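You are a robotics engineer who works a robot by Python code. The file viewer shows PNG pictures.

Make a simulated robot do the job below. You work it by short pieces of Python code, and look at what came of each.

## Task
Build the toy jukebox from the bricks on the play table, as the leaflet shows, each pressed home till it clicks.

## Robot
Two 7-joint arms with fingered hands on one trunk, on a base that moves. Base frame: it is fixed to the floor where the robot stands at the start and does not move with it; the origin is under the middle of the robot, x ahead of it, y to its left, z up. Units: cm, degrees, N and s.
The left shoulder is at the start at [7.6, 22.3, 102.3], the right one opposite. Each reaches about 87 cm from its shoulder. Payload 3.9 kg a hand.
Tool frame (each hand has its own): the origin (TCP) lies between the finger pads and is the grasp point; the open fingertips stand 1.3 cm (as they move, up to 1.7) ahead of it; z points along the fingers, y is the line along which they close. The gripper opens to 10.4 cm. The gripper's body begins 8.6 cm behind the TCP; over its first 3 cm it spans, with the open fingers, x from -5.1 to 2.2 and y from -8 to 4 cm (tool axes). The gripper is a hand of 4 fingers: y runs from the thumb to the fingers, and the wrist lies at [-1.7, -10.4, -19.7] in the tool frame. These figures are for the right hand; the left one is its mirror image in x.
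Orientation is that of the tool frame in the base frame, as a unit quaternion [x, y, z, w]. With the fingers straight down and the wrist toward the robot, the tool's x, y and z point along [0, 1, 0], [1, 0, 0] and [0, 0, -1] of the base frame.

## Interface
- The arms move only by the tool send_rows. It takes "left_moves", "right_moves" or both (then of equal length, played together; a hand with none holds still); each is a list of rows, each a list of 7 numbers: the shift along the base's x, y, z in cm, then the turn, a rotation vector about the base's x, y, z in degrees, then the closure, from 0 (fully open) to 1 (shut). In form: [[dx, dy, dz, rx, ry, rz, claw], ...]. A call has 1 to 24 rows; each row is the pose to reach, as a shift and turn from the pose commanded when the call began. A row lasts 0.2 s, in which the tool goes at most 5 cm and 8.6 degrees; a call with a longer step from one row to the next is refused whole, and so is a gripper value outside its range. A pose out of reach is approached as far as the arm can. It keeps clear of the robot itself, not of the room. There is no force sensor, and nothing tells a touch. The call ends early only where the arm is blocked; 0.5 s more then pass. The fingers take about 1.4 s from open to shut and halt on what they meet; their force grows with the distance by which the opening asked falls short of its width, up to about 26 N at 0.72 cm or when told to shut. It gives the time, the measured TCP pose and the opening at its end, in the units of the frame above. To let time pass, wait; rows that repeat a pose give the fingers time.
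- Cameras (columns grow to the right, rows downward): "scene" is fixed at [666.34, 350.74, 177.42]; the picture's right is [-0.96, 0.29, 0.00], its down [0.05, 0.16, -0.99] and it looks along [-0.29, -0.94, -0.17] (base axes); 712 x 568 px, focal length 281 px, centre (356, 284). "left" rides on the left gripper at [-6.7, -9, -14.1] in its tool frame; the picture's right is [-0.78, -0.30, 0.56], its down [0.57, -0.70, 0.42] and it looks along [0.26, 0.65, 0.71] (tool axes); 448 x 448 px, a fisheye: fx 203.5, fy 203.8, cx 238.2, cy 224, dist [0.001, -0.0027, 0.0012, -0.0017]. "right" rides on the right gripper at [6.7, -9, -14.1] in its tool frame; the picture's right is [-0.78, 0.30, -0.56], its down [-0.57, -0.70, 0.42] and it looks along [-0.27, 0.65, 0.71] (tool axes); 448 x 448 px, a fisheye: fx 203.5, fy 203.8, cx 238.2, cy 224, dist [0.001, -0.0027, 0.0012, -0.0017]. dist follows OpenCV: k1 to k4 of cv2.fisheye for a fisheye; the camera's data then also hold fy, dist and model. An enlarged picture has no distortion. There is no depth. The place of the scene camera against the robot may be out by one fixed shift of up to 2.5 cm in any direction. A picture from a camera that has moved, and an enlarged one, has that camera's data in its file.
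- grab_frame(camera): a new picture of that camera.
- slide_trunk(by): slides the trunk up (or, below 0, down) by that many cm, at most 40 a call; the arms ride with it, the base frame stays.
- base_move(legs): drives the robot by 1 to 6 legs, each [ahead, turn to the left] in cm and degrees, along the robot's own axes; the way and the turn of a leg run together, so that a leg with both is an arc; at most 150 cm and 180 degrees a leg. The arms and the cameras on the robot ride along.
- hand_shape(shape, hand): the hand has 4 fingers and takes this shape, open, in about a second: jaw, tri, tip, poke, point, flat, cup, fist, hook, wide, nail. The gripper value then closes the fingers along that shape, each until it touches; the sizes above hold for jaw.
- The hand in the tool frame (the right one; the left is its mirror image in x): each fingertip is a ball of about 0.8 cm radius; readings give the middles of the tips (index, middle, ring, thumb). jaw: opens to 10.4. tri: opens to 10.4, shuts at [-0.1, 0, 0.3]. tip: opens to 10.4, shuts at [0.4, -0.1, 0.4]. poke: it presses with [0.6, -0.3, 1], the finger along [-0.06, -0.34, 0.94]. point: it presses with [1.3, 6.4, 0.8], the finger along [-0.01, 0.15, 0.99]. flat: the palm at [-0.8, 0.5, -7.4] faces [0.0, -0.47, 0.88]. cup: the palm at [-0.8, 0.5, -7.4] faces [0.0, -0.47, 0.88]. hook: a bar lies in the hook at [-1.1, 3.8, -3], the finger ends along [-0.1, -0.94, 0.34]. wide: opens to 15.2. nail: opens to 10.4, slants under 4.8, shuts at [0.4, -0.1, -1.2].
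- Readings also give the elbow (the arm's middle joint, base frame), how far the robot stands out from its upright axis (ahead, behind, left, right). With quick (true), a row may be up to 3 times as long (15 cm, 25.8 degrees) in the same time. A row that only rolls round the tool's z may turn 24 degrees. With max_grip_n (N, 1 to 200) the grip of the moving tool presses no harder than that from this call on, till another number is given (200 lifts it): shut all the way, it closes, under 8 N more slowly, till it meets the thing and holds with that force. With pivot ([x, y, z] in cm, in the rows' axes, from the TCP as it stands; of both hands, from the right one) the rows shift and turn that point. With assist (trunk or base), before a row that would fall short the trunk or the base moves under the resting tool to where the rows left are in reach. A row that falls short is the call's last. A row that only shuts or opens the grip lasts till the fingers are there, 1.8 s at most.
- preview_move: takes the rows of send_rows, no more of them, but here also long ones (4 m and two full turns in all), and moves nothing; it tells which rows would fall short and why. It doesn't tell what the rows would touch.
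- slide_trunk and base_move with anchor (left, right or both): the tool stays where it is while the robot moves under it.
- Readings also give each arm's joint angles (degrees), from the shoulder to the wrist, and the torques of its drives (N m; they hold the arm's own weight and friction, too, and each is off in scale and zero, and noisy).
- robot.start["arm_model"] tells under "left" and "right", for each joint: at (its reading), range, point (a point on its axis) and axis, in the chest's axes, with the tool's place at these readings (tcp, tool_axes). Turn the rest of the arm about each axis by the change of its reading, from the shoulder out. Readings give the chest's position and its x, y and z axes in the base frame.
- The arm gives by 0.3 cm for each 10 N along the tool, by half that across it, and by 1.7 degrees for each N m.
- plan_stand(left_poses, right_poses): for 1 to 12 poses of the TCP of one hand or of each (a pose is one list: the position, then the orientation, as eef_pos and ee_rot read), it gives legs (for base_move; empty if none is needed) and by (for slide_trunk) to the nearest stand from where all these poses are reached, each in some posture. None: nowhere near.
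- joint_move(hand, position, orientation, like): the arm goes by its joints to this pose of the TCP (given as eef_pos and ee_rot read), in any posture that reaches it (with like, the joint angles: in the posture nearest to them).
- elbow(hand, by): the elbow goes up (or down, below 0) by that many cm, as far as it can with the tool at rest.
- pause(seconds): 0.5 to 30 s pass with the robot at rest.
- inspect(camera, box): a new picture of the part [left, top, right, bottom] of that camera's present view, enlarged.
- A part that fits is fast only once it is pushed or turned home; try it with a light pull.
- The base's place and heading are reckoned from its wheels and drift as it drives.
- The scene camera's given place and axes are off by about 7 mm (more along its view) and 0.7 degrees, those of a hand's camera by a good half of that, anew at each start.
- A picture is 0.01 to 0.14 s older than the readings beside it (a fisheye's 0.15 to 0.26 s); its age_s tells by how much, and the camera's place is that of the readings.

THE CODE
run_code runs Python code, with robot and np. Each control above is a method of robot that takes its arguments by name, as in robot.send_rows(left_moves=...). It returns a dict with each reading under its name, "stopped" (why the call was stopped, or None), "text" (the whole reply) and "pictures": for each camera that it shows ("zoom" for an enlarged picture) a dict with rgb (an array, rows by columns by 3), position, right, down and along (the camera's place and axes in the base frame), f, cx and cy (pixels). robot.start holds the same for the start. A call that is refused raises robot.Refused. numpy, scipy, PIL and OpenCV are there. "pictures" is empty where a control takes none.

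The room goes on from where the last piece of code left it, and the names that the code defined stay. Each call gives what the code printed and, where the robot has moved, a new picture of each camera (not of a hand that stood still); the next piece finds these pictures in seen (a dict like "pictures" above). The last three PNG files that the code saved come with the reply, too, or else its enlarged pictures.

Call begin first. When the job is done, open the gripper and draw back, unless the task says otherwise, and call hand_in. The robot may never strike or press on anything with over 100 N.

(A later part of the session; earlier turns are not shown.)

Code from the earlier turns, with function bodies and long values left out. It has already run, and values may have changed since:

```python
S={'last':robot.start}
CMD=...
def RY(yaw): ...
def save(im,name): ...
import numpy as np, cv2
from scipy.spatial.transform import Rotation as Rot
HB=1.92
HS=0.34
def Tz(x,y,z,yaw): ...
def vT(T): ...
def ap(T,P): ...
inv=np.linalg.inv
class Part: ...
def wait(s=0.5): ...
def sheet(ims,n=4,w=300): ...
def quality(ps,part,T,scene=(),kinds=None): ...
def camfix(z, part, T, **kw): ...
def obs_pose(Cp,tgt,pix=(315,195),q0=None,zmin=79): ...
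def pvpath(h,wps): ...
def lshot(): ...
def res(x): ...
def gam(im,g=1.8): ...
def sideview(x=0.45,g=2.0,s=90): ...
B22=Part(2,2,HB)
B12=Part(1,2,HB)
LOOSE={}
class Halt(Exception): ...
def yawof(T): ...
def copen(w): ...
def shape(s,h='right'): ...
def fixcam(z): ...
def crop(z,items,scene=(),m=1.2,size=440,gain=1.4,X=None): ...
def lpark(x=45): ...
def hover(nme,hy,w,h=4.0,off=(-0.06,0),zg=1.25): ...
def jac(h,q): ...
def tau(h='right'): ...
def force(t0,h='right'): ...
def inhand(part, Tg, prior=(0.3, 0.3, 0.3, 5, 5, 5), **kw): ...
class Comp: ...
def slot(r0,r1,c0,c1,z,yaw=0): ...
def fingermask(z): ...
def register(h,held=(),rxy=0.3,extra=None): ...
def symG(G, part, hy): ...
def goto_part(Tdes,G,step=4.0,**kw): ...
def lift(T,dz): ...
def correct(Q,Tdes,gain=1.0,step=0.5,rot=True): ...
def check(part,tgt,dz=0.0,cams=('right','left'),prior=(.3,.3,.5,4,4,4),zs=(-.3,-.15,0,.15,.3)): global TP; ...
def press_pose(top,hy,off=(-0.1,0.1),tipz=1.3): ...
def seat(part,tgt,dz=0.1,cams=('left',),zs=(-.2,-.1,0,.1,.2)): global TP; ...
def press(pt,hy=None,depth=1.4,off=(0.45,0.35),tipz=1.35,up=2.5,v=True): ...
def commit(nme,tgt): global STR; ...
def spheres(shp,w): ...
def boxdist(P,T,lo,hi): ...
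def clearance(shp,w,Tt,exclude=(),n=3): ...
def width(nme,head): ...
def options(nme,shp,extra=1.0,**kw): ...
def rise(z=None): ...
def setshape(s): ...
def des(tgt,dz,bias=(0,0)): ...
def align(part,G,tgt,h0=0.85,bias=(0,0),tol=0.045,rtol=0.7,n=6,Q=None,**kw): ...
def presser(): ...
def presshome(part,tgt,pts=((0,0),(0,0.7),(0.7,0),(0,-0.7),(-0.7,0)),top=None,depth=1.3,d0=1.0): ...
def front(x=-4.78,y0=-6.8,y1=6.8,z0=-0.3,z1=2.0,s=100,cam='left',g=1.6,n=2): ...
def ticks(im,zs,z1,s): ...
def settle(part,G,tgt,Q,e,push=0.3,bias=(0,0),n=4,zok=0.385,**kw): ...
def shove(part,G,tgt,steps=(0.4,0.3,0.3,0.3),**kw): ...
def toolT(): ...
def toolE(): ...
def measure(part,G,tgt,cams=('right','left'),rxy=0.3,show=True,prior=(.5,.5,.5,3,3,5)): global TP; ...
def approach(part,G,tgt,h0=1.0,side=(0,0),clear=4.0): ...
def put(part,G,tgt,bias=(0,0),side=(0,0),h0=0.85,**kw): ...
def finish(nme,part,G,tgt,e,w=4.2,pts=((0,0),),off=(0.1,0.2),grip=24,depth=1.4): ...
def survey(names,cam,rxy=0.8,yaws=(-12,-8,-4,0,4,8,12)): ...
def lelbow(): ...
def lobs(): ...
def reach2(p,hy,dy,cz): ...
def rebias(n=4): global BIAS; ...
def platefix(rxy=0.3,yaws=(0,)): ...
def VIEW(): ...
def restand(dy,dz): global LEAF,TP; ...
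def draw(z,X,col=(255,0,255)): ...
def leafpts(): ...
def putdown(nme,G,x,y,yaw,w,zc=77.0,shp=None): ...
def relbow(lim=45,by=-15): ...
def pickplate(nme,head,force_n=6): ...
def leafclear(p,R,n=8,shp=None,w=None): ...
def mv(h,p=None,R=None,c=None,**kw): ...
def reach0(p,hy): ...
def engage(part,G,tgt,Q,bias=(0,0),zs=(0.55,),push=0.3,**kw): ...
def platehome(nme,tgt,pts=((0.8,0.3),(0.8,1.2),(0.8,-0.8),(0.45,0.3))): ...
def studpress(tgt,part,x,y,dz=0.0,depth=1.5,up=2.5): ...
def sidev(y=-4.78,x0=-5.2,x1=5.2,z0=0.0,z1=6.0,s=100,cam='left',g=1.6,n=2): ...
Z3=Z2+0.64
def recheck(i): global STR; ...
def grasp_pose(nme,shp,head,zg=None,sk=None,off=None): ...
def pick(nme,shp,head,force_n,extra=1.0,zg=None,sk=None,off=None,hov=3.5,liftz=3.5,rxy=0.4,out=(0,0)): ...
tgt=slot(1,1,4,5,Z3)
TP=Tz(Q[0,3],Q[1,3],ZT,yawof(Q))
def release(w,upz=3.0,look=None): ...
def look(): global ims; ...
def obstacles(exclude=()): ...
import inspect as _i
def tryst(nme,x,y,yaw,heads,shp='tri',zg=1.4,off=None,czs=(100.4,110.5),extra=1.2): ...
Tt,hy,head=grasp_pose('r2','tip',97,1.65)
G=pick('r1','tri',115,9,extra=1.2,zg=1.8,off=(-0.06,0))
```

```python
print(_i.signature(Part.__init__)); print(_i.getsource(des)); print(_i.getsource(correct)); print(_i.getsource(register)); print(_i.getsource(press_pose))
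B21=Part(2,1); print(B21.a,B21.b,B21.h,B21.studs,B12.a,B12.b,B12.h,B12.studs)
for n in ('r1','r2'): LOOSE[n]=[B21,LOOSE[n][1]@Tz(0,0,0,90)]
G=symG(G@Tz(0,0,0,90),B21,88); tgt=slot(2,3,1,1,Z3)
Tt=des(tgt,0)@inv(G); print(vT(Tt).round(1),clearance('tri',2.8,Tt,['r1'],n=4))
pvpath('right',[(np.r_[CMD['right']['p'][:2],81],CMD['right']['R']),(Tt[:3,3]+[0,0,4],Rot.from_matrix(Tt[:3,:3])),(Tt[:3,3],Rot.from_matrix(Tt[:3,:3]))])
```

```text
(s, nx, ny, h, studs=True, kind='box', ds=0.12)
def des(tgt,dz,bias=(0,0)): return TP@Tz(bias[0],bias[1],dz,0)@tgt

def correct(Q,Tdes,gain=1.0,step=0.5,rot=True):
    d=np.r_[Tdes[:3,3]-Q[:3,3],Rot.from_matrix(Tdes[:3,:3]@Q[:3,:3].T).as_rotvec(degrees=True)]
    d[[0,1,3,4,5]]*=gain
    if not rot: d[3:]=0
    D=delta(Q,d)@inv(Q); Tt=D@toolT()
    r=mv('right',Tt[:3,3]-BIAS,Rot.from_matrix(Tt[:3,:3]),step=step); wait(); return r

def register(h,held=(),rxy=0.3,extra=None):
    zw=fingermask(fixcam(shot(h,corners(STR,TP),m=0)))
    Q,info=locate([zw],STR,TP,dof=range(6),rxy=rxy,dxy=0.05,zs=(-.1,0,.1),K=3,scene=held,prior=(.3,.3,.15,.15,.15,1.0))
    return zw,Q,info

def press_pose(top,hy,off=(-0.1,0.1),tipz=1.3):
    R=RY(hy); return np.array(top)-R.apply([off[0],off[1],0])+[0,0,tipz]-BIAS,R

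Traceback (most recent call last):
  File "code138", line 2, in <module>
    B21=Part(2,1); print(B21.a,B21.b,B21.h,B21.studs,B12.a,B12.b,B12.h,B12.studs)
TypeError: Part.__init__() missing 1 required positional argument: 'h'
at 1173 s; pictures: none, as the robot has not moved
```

```python
B21=Part(2,1,HB); print(B21.a,B21.b,B21.h,B21.studs,B12.a,B12.b,B12.h,B12.studs)
for n in ('r1','r2'): LOOSE[n]=[B21,LOOSE[n][1]@Tz(0,0,0,90)]
G=symG(G@Tz(0,0,0,90),B21,88); tgt=slot(2,3,1,1,Z3)
Tt=des(tgt,0)@inv(G); print(vT(Tt).round(1),clearance('tri',2.8,Tt,['r1'],n=4))
ok=pvpath('right',[(np.r_[CMD['right']['p'][:2],81],CMD['right']['R']),(Tt[:3,3]+[0,0,4],Rot.from_matrix(Tt[:3,:3])),(Tt[:3,3],Rot.from_matrix(Tt[:3,:3]))])
assert ok
mv('right',[76,5,77],step=1.5); rise(81)
mv('right',Tt[:3,3]+[0,0,4],Rot.from_matrix(Tt[:3,:3]),step=2.5); relbow(lim=35)
Q,i=platefix(0.6,(-1,0,1)); print(vT(TP).round(2),S['last']['right_joint angles'])
```

```text
1.58 0.78 1.92 [(-0.8, 0.0), (0.8, 0.0)] 0.78 1.58 1.92 [(0.0, -0.8), (0.0, 0.8)]
[  88.8    9.7   76.9   -0.2 -178.3   -0.8] [('B10s', 0.07), ('B10', 0.52), ('B7s', 0.72), ('B8s', 0.77)]
['every row is in reach']
plate [88.67  5.89 70.16 -0.   -0.33 -2.24] {'n': 2369, 'med': 0.36, 'inl': 0.89, 'q': 0.715}
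[88.77  5.83 70.06  0.    0.   -2.22] [27.7, 34.9, -49.4, 122.1, 12.0, -89.1, 64.1]
at 1177 s; pictures: scene, right, 3139_zoom.png
```

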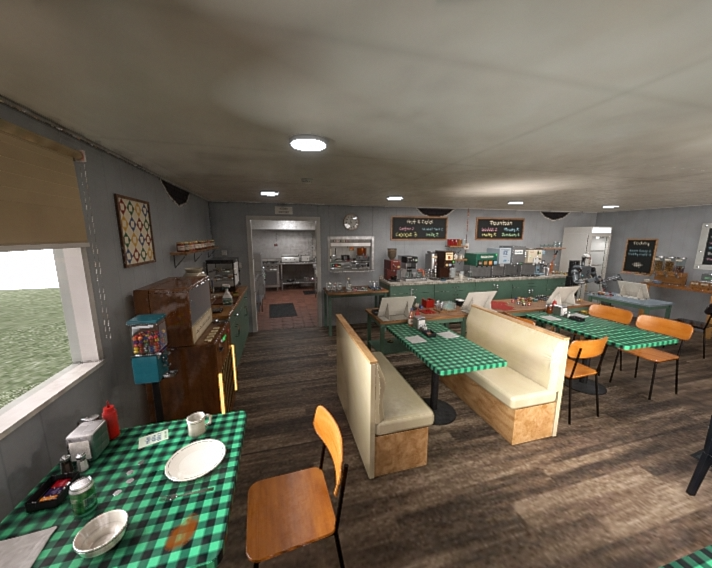

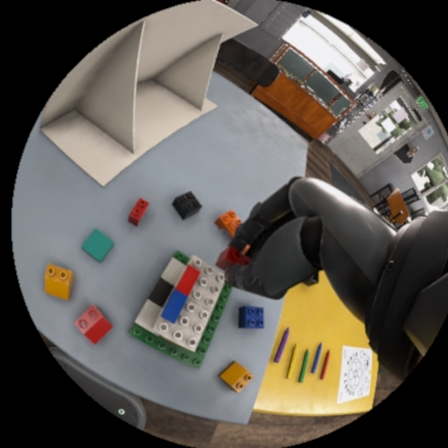

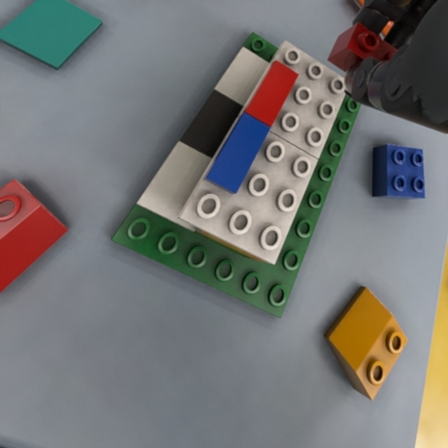

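```python
G=approach(B21,G,tgt); Q,G,e=align(B21,G,tgt,h0=0.85); save(sheet(S['ims'],2,440),'a.png')
```

```text
err [ 0.06 -0.26  1.24 -0.37  1.11  0.52] q 0.759 | reg [0.697, 0.767] TP [88.65  5.9  -2.3 ] G [-0.06 -0.08  1.56] op 1.04
err [-0.05  0.05  0.83  0.19  0.23 -0.01] q 0.747 | reg [0.665, 0.754] TP [88.67  5.83 -2.35] G [-0.07 -0.06  1.61] op 1.04
at 1184 s; pictures: scene, right, left, a.png
```

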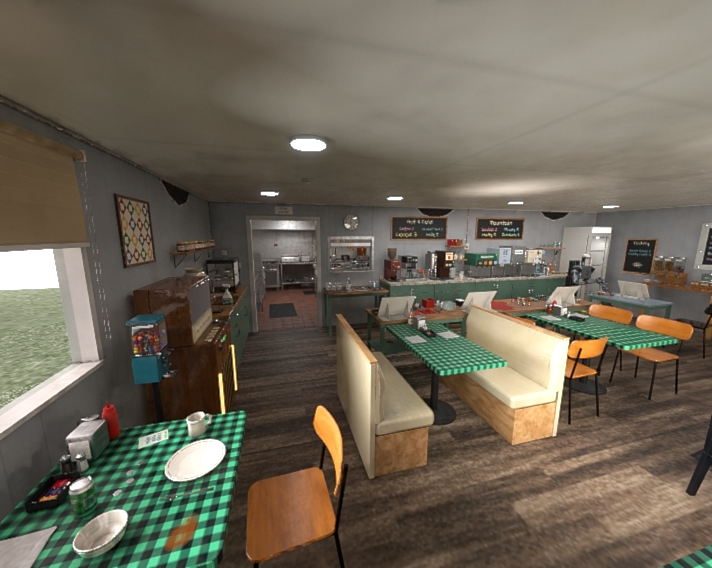

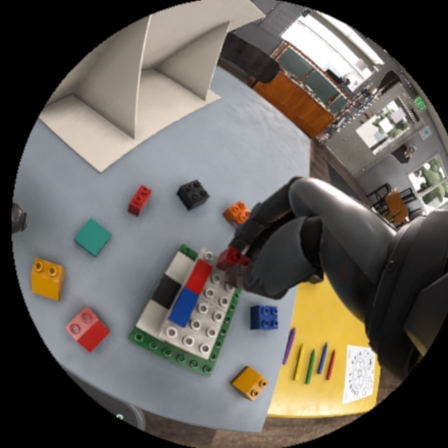

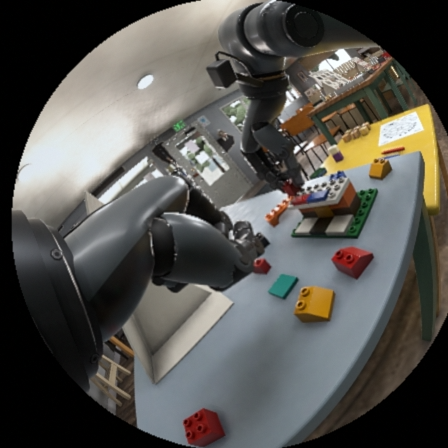

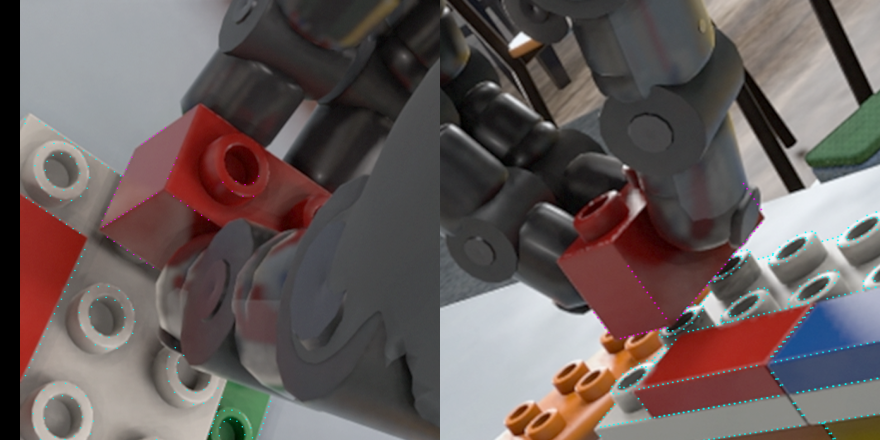

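```python
Q,G,e=engage(B21,G,tgt,Q,bias=(0.01,0.01),push=0.25); Q,G,e=settle(B21,G,tgt,Q,e,push=0.25); print(e.round(2))
```

```text
err [-0.06  0.1   0.53  0.47 -0.07 -1.87] q 0.755 | reg [0.661, 0.759] TP [88.68  5.79 -2.34] G [-0.03 -0.03  1.63] op 0.97
err [ 0.04  0.04  0.57 -0.91 -0.13 -1.18] q 0.774 | reg [0.671, 0.761] TP [88.69  5.79 -2.32] G [-0.04 -0.07  1.59] op 1.13
err [-0.01  0.02  0.35 -0.56 -0.54 -0.66] q 0.783 | reg [0.656, 0.769] TP [88.68  5.82 -2.66] G [-0.07 -0.06  1.55] op 1.11
F [-1.3 -0.1 -3.9] defl [-0.09  0.13  0.13]
[-0.01  0.02  0.35 -0.56 -0.54 -0.66]
at 1188 s; pictures: scene, right, a.png
```

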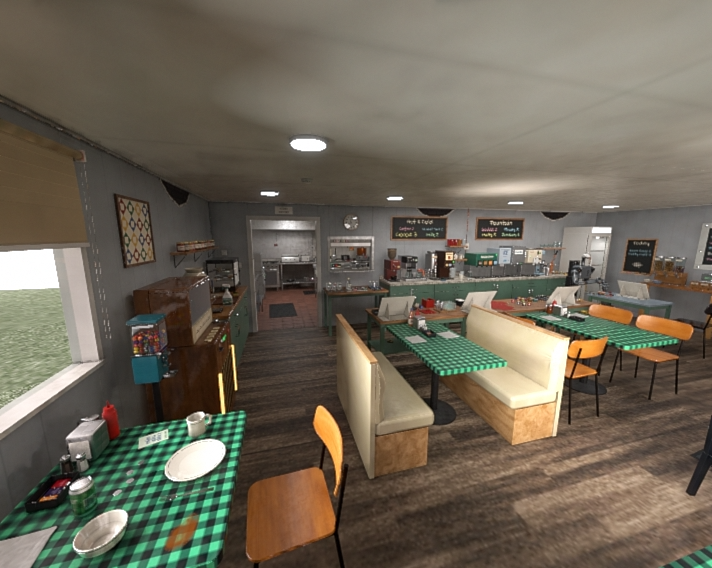

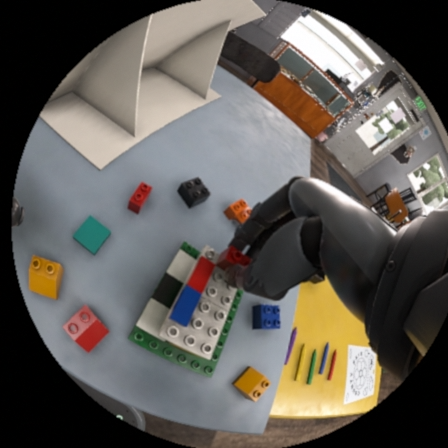

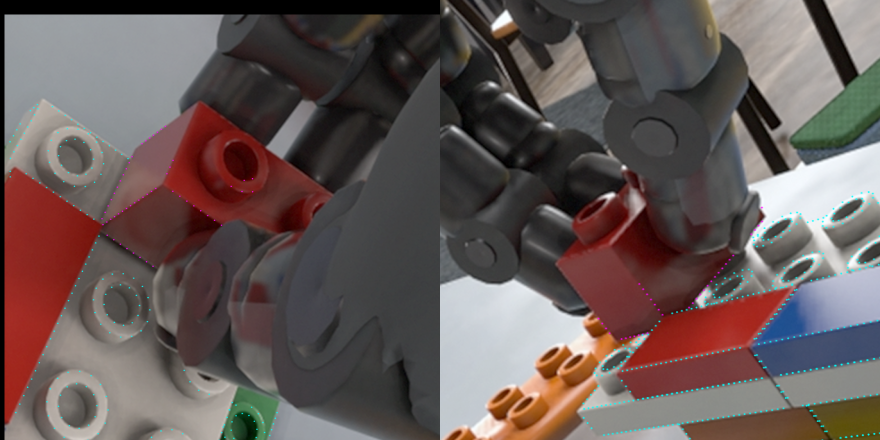

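```python
mv('right',c=1.0,max_grip_n=16)
Q,G,e=shove(B21,G,tgt,steps=(0.3,0.25,0.25))
```

```text
err [-0.    0.02  0.25 -0.49 -1.09 -0.22] q 0.784 | reg [0.659, 0.77] TP [88.83  5.81 -2.63] G [-0.12 -0.06  1.53] op 1.07
   F [-0.4  1.2 -2.5] defl [-0.15 -0.04  0.23]
err [ 0.03  0.1  -0.01  0.4  -0.55 -0.15] q 0.869 | reg [0.661, 0.772] TP [88.7   5.79 -2.64] G [-0.13  0.01  1.59] op 1.07
   F [ 0.6  1.2 -2.6] defl [-0.08  0.09  0.23]
at 1191 s; pictures: scene, right, a.png
```

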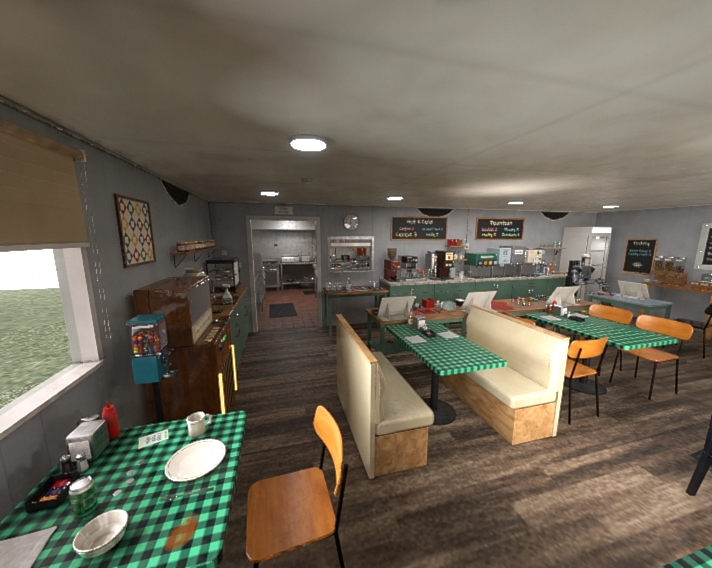

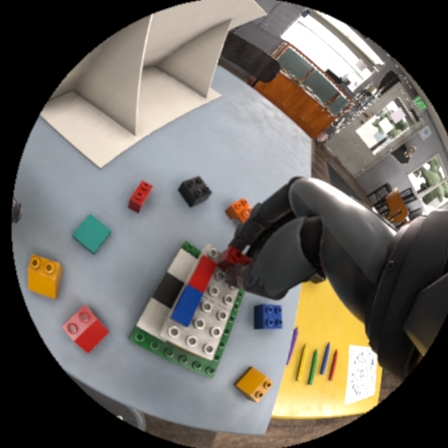

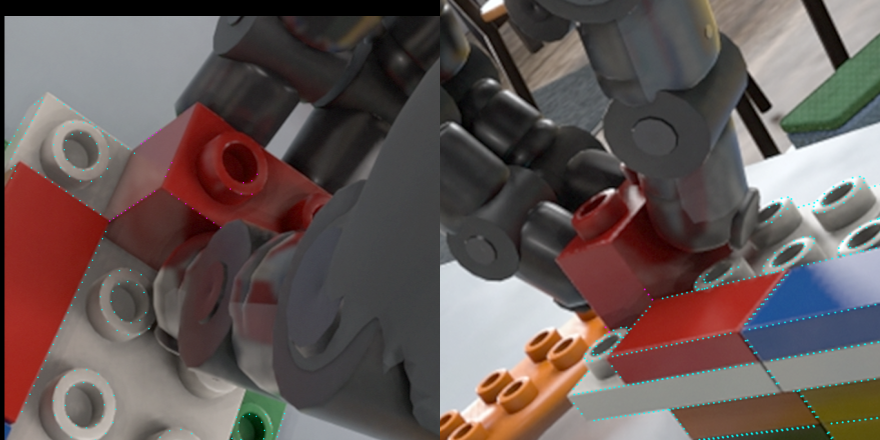

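```python
release(3.0,upz=3.2); presser(); print(S['last']['right_fingertips'])
Q,e=check(B21,tgt,0.03,zs=(-.1,0,.1,.2)); save(sheet(S['ims'],2,440),'b.png')
assert np.abs(e[:2]).max()<0.12 and e[2]<0.4
tips=np.array(S['last']['right_fingertips']); off=tuple((tips[0,:2]+tips[1,:2])/2+[0,0.05]); print(off)
press(ap(TP,tgt[:3,3]+[0,0,HB+HS]),hy=yawof(TP)+90,depth=1.0,off=off,up=3.5)
wait(); Q,e=check(B21,tgt,0.03,zs=(-.1,0,.1)); save(sheet(S['ims'],2,440),'a.png')
```

```text
opened 3.2
[[0.75, 0.39, 0.38], [-1.05, 0.09, 0.16], [-3.15, -0.68, -5.82], [-0.09, -0.36, 0.17]]
check [-0.02  0.04  0.02 -1.18 -0.08  0.52] q 0.654 | reg [0.689, 0.773] TP [88.75  5.83 -2.75]
(np.float64(-0.15000000000000002), np.float64(0.29))
  press defl [-0.13  0.04  0.81] F [ -1.1  -2.1 -12.8]
check [-0.02  0.04  0.03  0.5  -0.54  0.43] q 0.64 | reg [0.664, 0.775] TP [88.76  5.71 -2.8 ]
at 1203 s; pictures: scene, right, b.png, a.png
```

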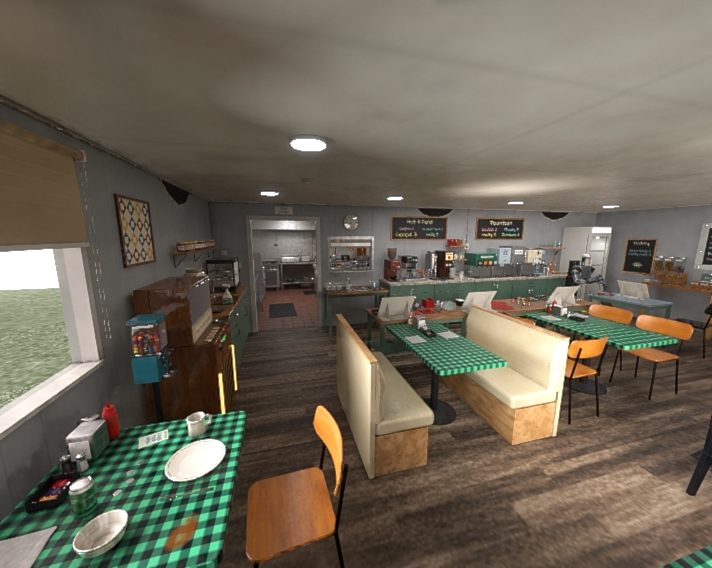

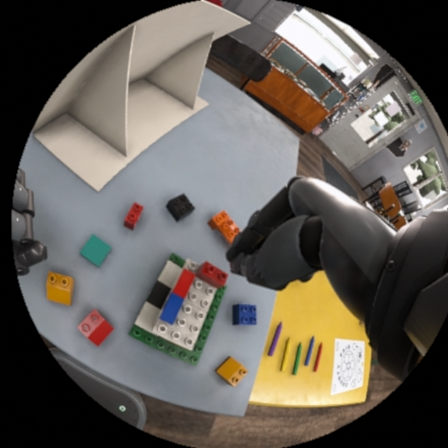

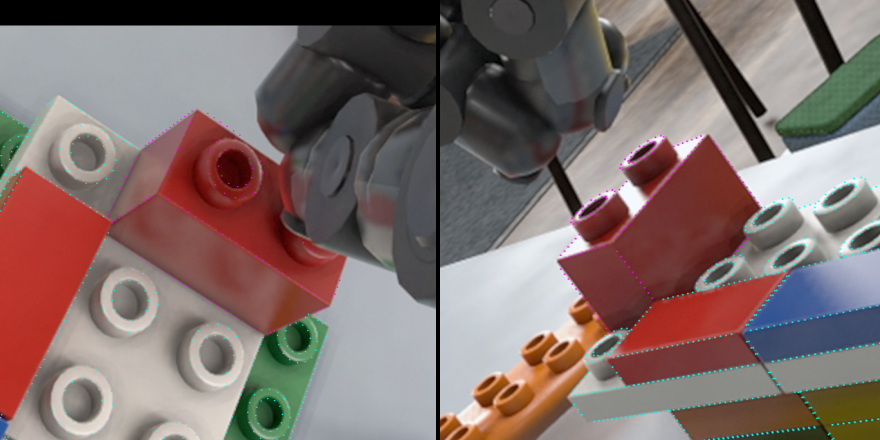

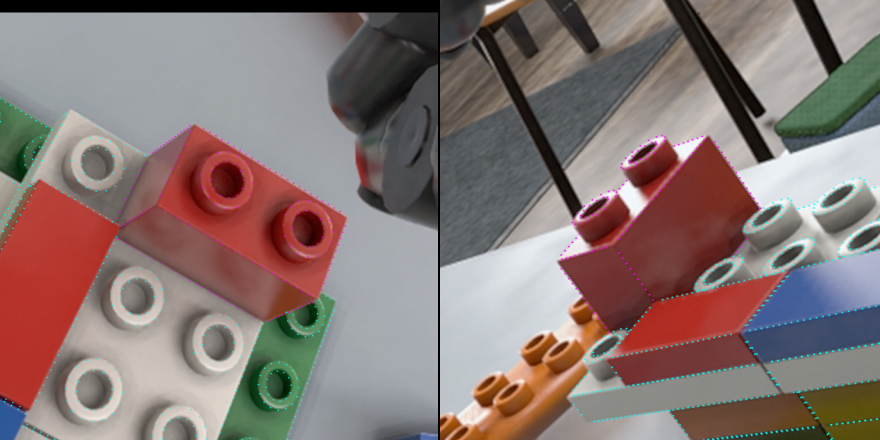

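```python
commit('r1',tgt)
rise(83); mv('right',[82,14,83],RY(150),step=2.5,astep=7)
print(S['last']['right_joint angles'])
G=pick('r2','tri',188,9,extra=1.2,zg=1.88,off=(-0.1,0))
print(S['last']['right_fingertips'])
```

```text
[44.5, 36.1, -46.7, 106.8, 57.5, -67.5, 2.2]
clear [('teal', 3.29), ('k', 3.52), ('leafbase', 3.59)]
r2 [76.91 13.64 97.23] {'n': 148, 'med': 0.43, 'inl': 0.79, 'q': 0.541} [52.2, 22.8, -51.0, 80.7, 80.7, -70.0, -47.0] 2.7
 low fix [-0.28  0.15 -0.06] 0.555
 shut 1.26
 held 1.25 G [-0.09  0.11  1.74] tilt [ 0.8 -1.9] yaw 91.4 {'n': 118, 'med': 0.15, 'inl': 1.0, 'q': 0.889}
[[0.83, 1.51, 0.47], [-1.11, 1.49, 0.43], [-3.02, -0.44, -6.38], [-0.04, -1.35, 0.15]]
at 1214 s; pictures: scene, right, a.png
```

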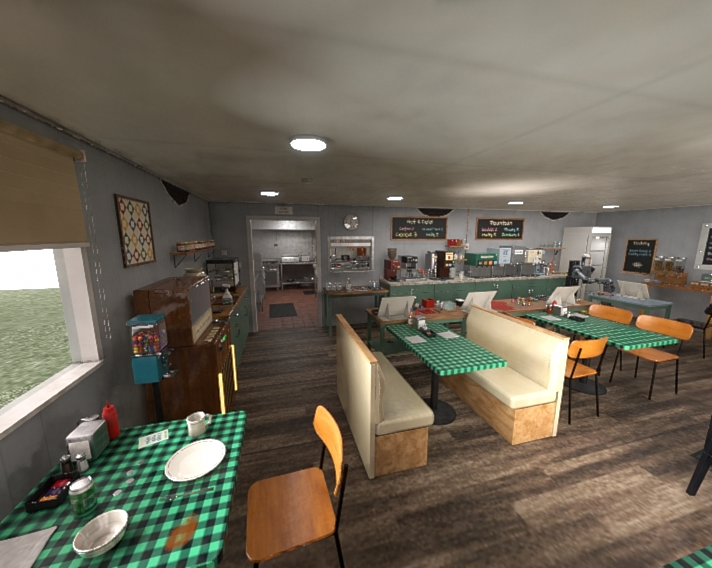

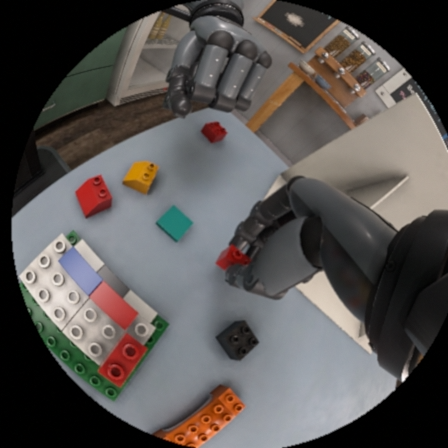

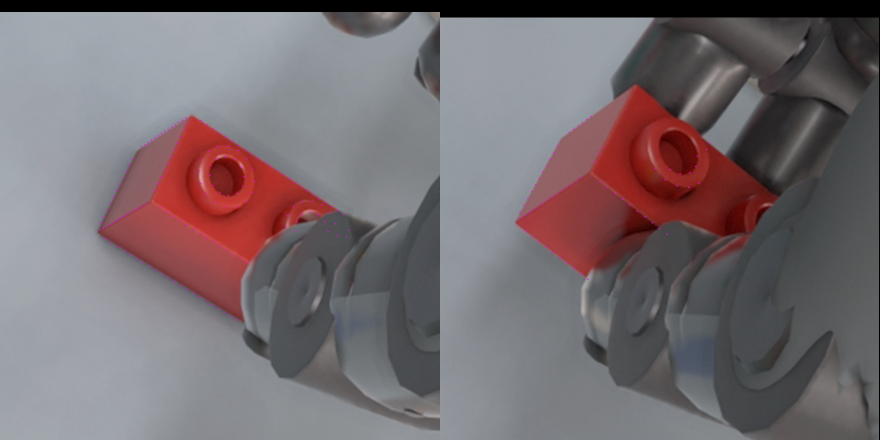

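```python
G=symG(G,B21,88); tgt=slot(2,3,6,6,Z3)
Tt=des(tgt,0)@inv(G); RT=Rot.from_matrix(Tt[:3,:3]); print(vT(Tt).round(1),clearance('tri',2.8,Tt,['r2'],n=4))
rise(81.5); mv('right',[84,9,81.5],RY(130),step=2.5,astep=6); relbow(lim=25)
print(S['last']['right_joint angles'])
ok=pvpath('right',[(np.r_[Tt[:2,3],81.5],RT),(Tt[:3,3],RT)])
assert ok
G=approach(B21,G,tgt); Q,G,e=align(B21,G,tgt,h0=0.85); save(sheet(S['ims'],2,440),'a.png'); print(S['last']['right_joint angles'])
```

```text
[  88.5    1.5   76.9    4.8 -179.2   -3. ] [('B13', 0.07), ('B11s', 0.12), ('B11', 0.57), ('B9s', 0.76)]
[13.4, -2.5, -25.6, 115.7, 10.4, -91.3, -6.7]
['every row is in reach']
err [ 0.04 -0.17  1.22  0.67 -0.29  0.89] q 0.683 | reg [0.698, 0.761] TP [88.77  5.75 -2.85] G [-0.08  0.03  1.59] op 1.39
err [ 0.07  0.03  0.88  0.25 -0.09  0.35] q 0.707 | reg [0.693, 0.759] TP [88.73  5.69 -3.08] G [-0.08  0.03  1.59] op 1.39
err [-0.05  0.02  0.86 -0.06  0.52 -0.36] q 0.741 | reg [0.69, 0.766] TP [88.77  5.83 -2.93] G [-0.08  0.03  1.61] op 1.22
[-1.0, 13.6, -43.5, 127.8, -15.0, -88.0, 40.6]
at 1225 s; pictures: scene, right, a.png
```

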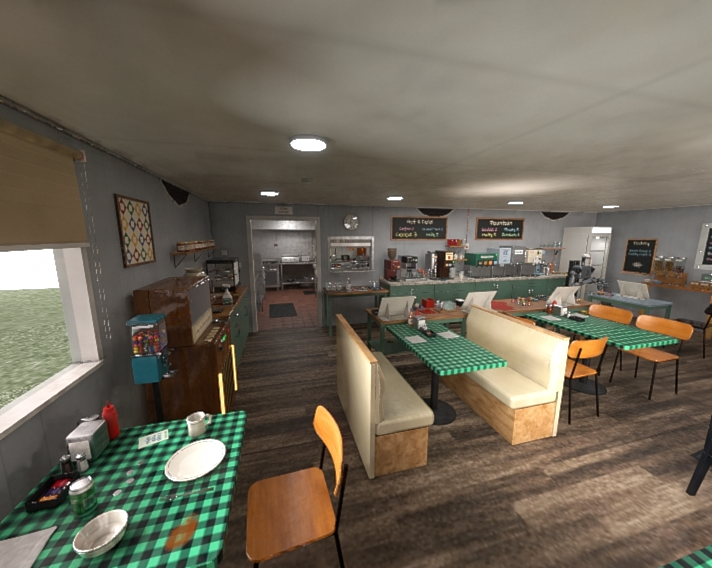

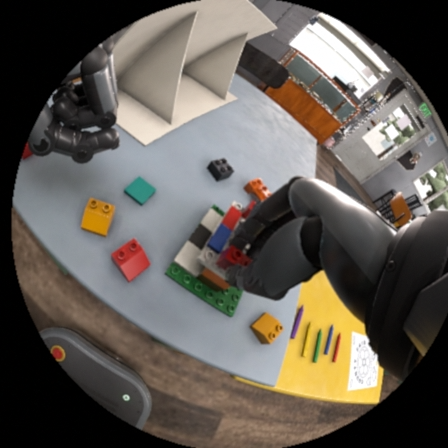

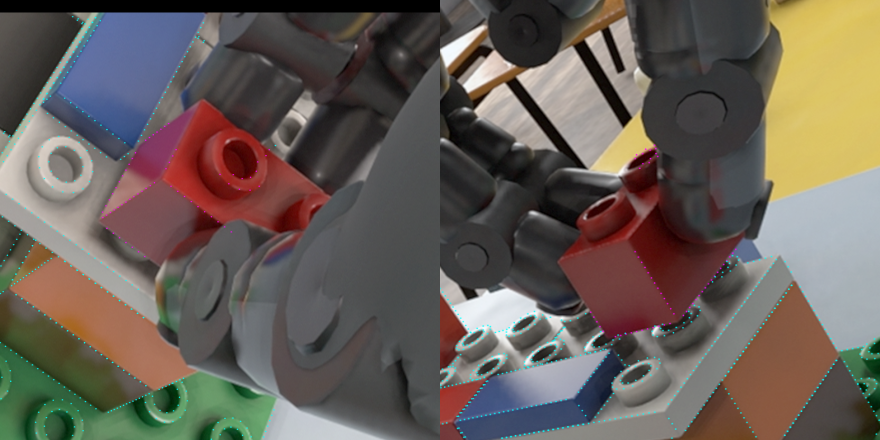

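```python
Q,G,e=engage(B21,G,tgt,Q,bias=(0.01,-0.01),push=0.25); Q,G,e=settle(B21,G,tgt,Q,e,push=0.25); print(e.round(2))
```

```text
err [-0.03  0.08  0.56  2.38  0.23 -1.02] q 0.72 | reg [0.694, 0.768] TP [88.67  5.77 -2.98] G [-0.07  0.09  1.63] op 1.21
err [ 0.04 -0.03  0.54  2.6   0.2  -1.06] q 0.75 | reg [0.696, 0.766] TP [88.76  5.71 -2.96] G [-0.07  0.08  1.62] op 1.35
err [ 0.01 -0.09  0.44  0.37 -0.29 -0.54] q 0.767 | reg [0.693, 0.773] TP [88.76  5.73 -2.92] G [-0.08  0.03  1.52] op 1.44
F [-0.3  1.5 -6. ] defl [-0.14  0.12  0.14]
err [ 0.02 -0.11  0.45 -0.33 -0.1  -0.27] q 0.774 | reg [0.696, 0.772] TP [88.72  5.74 -2.93] G [-0.08  0.02  1.57] op 1.44
err [ 0.01  0.01  0.36 -1.43  0.54 -0.32] q 0.773 | reg [0.698, 0.771] TP [88.75  5.7  -3.02] G [-0.06 -0.01  1.57] op 1.43
err [ 0.01  0.01  0.31 -1.39  0.03 -0.27] q 0.805 | reg [0.693, 0.771] TP [88.73  5.68 -3.07] G [-0.08 -0.    1.54] op 1.44
F [ 0.2  1.3 -2.5]
[ 0.01  0.01  0.31 -1.39  0.03 -0.27]
at 1231 s; pictures: scene, right, a.png
```

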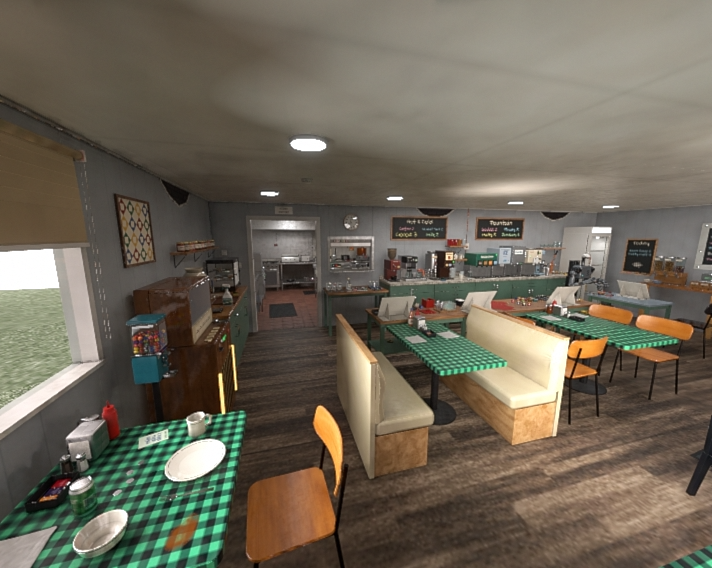

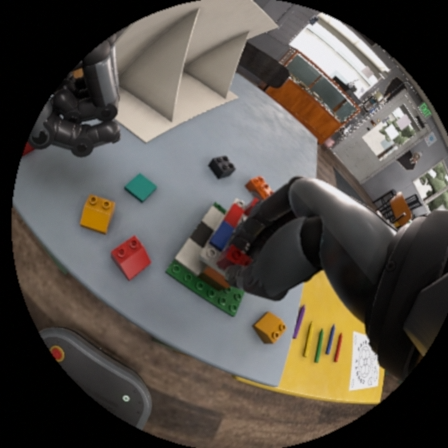

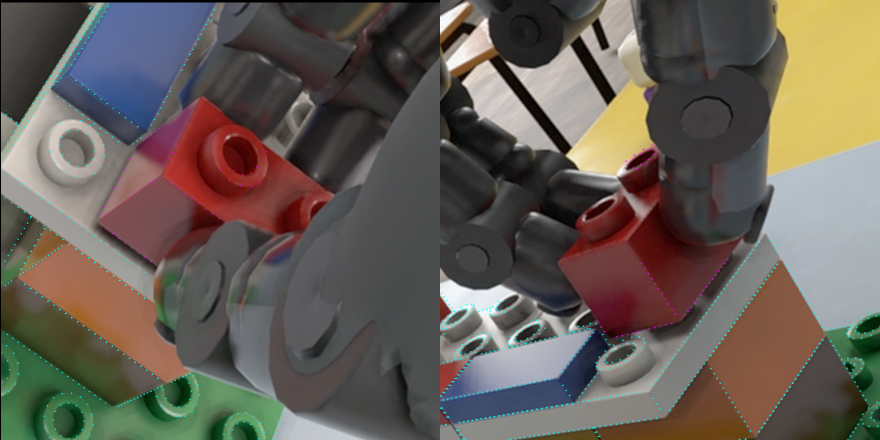

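```python
mv('right',c=1.0,max_grip_n=16)
Q,G,e=shove(B21,G,tgt,steps=(0.3,0.25))
```

```text
err [-0.   -0.03  0.05 -1.27  0.08 -0.46] q 0.71 | reg [0.695, 0.776] TP [88.81  5.77 -3.08] G [-0.08 -0.01  1.52] op 1.34
   F [-1.   0.1 -1.8] defl [ 0.01 -0.03  0.13]
at 1233 s; pictures: scene, a.png
```

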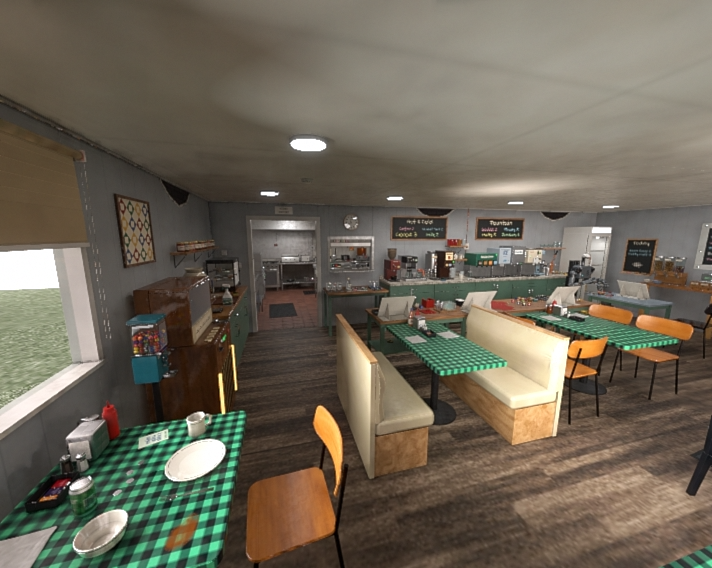

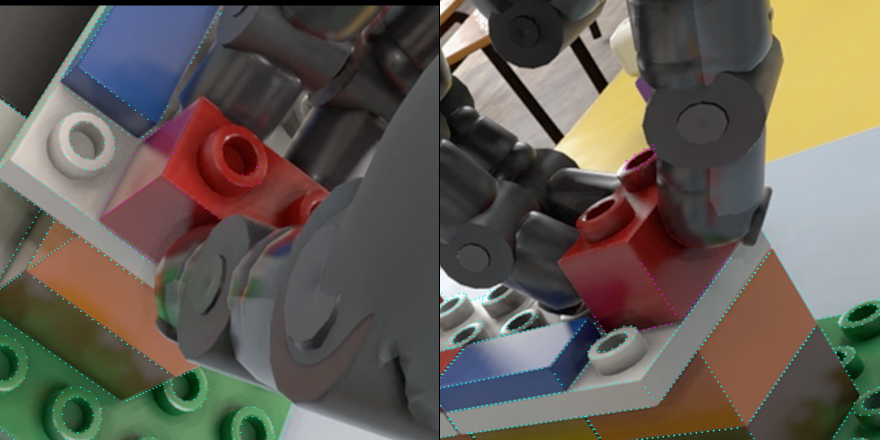

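```python
release(3.0,upz=3.2); presser(); print(S['last']['right_fingertips'])
Q,e=check(B21,tgt,0.03,zs=(-.1,0,.1,.2)); save(sheet(S['ims'],2,440),'b.png')
assert np.abs(e[:2]).max()<0.12 and e[2]<0.4
tips=np.array(S['last']['right_fingertips']); off=tuple((tips[0,:2]+tips[1,:2])/2+[0,0.0]); print(off)
press(ap(TP,tgt[:3,3]+[0,0,HB+HS]),hy=yawof(TP)+90,depth=1.1,off=off,up=3.5)
wait(); Q,e=check(B21,tgt,0.03,zs=(-.1,0,.1)); save(sheet(S['ims'],2,440),'a.png')
```

```text
opened 3.28
[[0.62, 0.61, 0.32], [-1.16, 0.06, 0.18], [-3.06, -0.7, -5.75], [0.06, -0.12, 0.23]]
check [ 0.01  0.04  0.03  1.1  -0.08  0.16] q 0.658 | reg [0.716, 0.762] TP [88.75  5.74 -3.04]
(np.float64(-0.26999999999999996), np.float64(0.33499999999999996))
  press defl [-0.07  0.05  0.71] F [  0.8  -1.6 -13. ]
check [ 0.03  0.02  0.    0.91 -0.56  0.1 ] q 0.66 | reg [0.674, 0.77] TP [88.79  5.58 -2.89]
at 1246 s; pictures: scene, right, b.png, a.png
```

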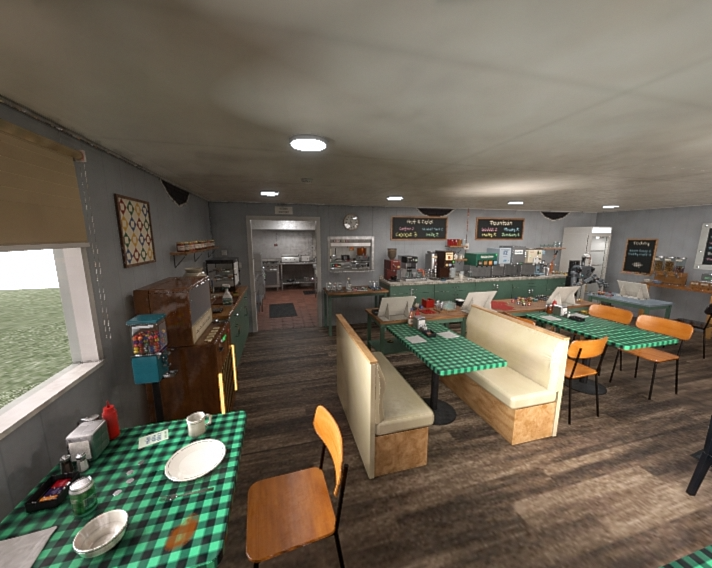

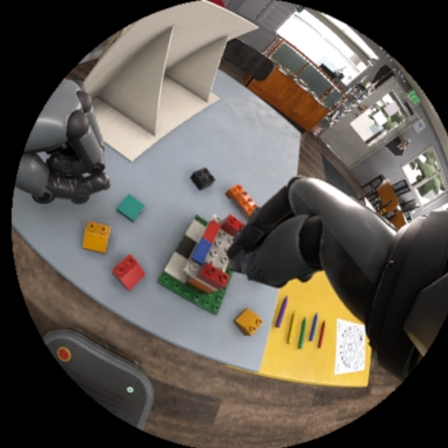

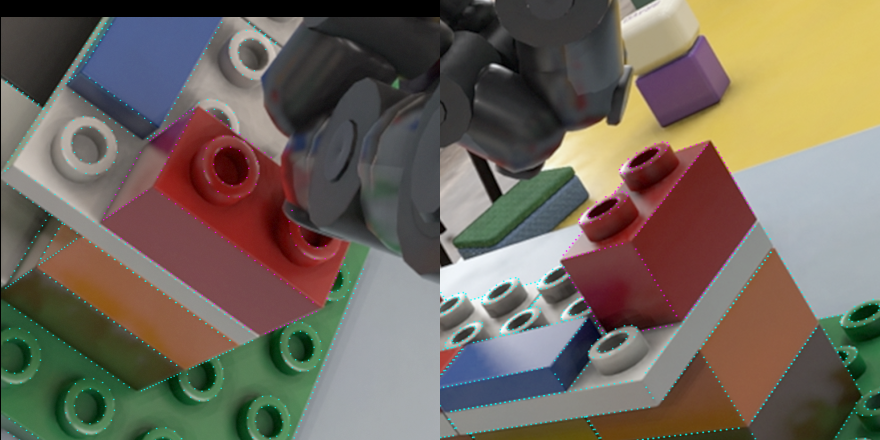

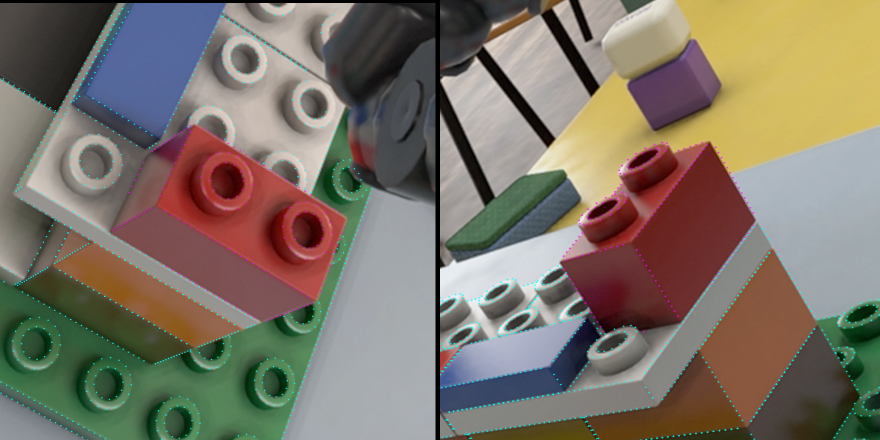

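```python
commit('r2',tgt)
save(sidev(x0=-3.6,x1=2.0,z0=3.6,z1=7.8,s=150),'b.png')
rise(83); mv('right',[85,12,83],RY(130),step=2.5,astep=7)
G=pick('k','tri',155,10,extra=1.2,zg=2.0,off=(-0.15,0))
print(S['last']['right_fingertips'],S['last']['right_joint angles'])
```

```text
clear [('arch', 2.47), ('archs', 2.8), ('B0', 5.03)]
k [ 81.93  19.45 -25.13] {'n': 240, 'med': 0.33, 'inl': 0.86, 'q': 0.659} [37.9, 13.2, -30.5, 82.5, 48.0, -73.0, -26.0] 4.17
 low fix [0.04 0.06 0.05] 0.631
 shut 2.44
 held 2.48 G [-0.12 -0.    1.96] tilt [ 1.3 -0.1] yaw -24.9 {'n': 195, 'med': 0.16, 'inl': 0.92, 'q': 0.693}
[[0.95, 1.98, 0.36], [-1.15, 2.12, 0.45], [-3.02, -0.56, -6.39], [0.03, -2.26, 0.33]] [38.1, 13.2, -30.3, 82.2, 48.1, -72.5, -25.8]
at 1256 s; pictures: scene, right, b.png, a.png
```

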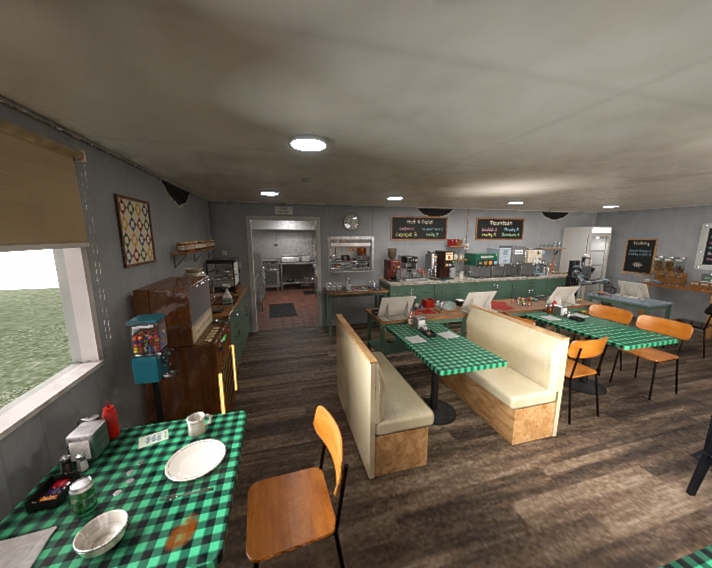

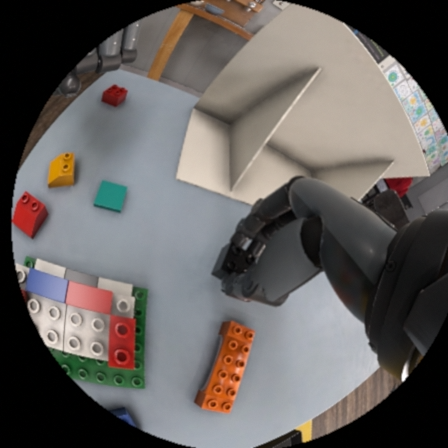

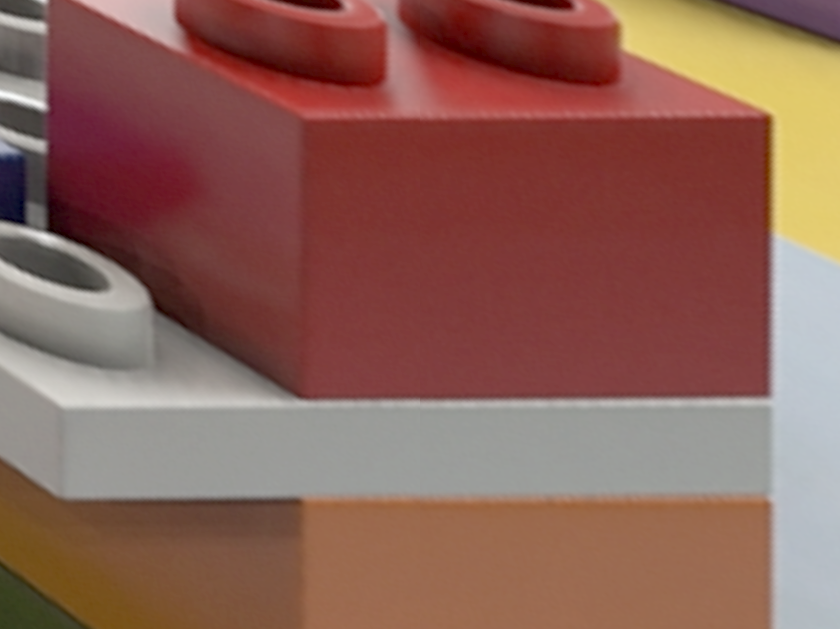

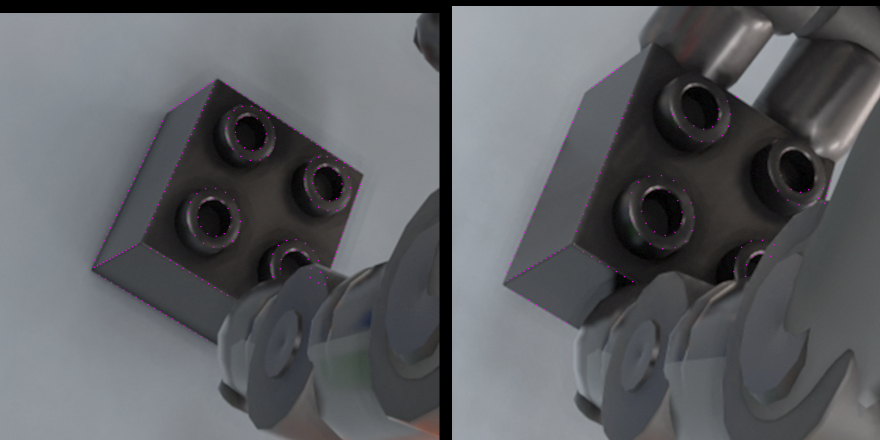

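```python
G=symG(G,B22,178); tgt=slot(2,3,3,4,Z3)
Tt=des(tgt,0)@inv(G); RT=Rot.from_matrix(Tt[:3,:3]); print(vT(Tt).round(1),clearance('tri',4.2,Tt,['k'],n=4))
rise(81.5)
G=approach(B22,G,tgt); Q,G,e=align(B22,G,tgt,h0=0.9,bias=(0.06,0)); save(sheet(S['ims'],2,440),'a.png'); print(S['last']['right_joint angles'])
```

```text
[  88.8    5.5   77.1  123.  -130.3    2. ] [('B12', 0.04), ('B13', 0.09), ('B10s', 0.23), ('B11s', 0.28)]
err [ 0.1  -0.    1.29  0.1   0.64 -0.4 ] q 0.577 | reg [0.752, 0.751] TP [88.74  5.55 -2.69] G [-0.07 -0.08  1.78] op 2.48
err [ 0.13  0.01  0.88 -0.04  0.01  0.02] q 0.631 | reg [0.757, 0.751] TP [88.77  5.6  -2.73] G [-0.07 -0.08  1.8 ] op 2.48
err [ 0.02 -0.04  0.94 -0.04 -0.08  0.07] q 0.644 | reg [0.752, 0.751] TP [88.72  5.55 -2.72] G [-0.08 -0.08  1.8 ] op 2.48
[21.4, 25.7, -25.5, 113.4, 62.2, -90.5, -37.8]
at 1263 s; pictures: scene, right, a.png
```

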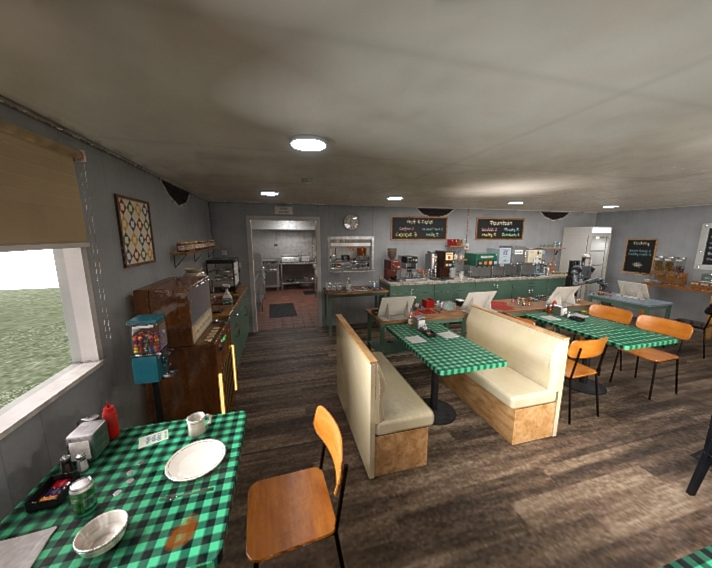

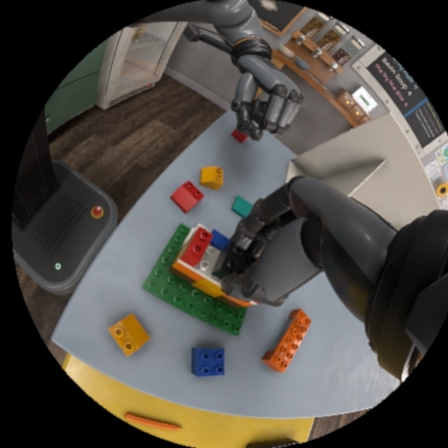

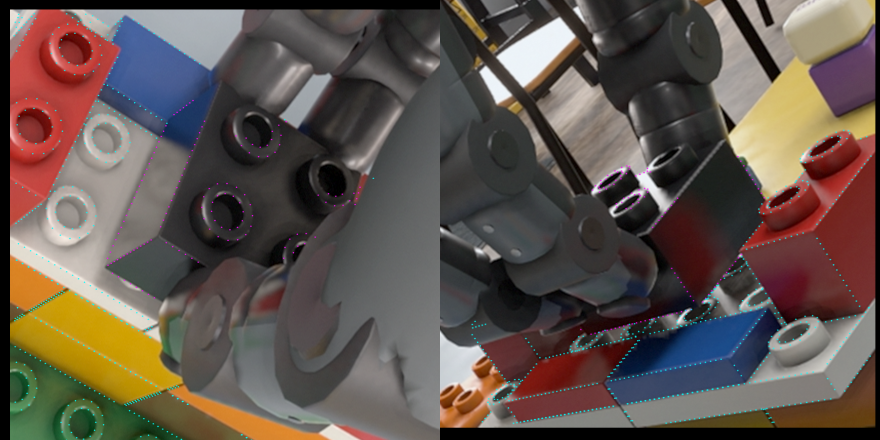

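```python
correct(Q,des(tgt,0.75,(0.09,0)),gain=0.9,step=0.2,rot=False); Q,G,e=measure(B22,G,tgt)
correct(Q,des(tgt,0.54,(0.08,0)),gain=0.7,step=0.15,rot=False); Q,G,e=measure(B22,G,tgt)
if e[2]<0.6:
    Q,G,e=engage(B22,G,tgt,Q,bias=(0.015,0),zs=(0.53,),push=0.3)
print(e.round(2))
```

```text
err [ 0.15  0.04  0.78 -0.16 -0.14 -0.11] q 0.673 | reg [0.756, 0.76] TP [88.72  5.59 -2.76] G [-0.07 -0.09  1.8 ] op 2.42
err [ 0.01 -0.06  0.52 -1.27 -0.44 -0.2 ] q 0.571 | reg [0.754, 0.773] TP [88.71  5.63 -2.74] G [-0.04 -0.07  1.81] op 2.41
err [ 0.09 -0.12  0.53 -2.43 -1.75 -0.16] q 0.573 | reg [0.755, 0.77] TP [88.71  5.65 -2.74] G [ 0.02 -0.15  1.81] op 2.41
err [-0.06 -0.02  0.38 -2.61 -0.38  0.38] q 0.596 | reg [0.755, 0.766] TP [88.68  5.63 -2.75] G [ 0.01 -0.06  1.85] op 2.41
err [ 0.01 -0.04  0.55 -2.81 -0.2   0.42] q 0.571 | reg [0.759, 0.761] TP [88.66  5.59 -2.72] G [ 0.01 -0.04  1.86] op 2.41
err [ 0.02  0.    0.41 -1.16  0.83  0.58] q 0.577 | reg [0.757, 0.769] TP [88.75  5.59 -2.8 ] G [-0.02 -0.06  1.79] op 2.47
F [-1.  0. -4.] defl [-0.    0.03  0.26]
[ 0.02  0.    0.41 -1.16  0.83  0.58]
at 1270 s; pictures: scene, right, a.png
```

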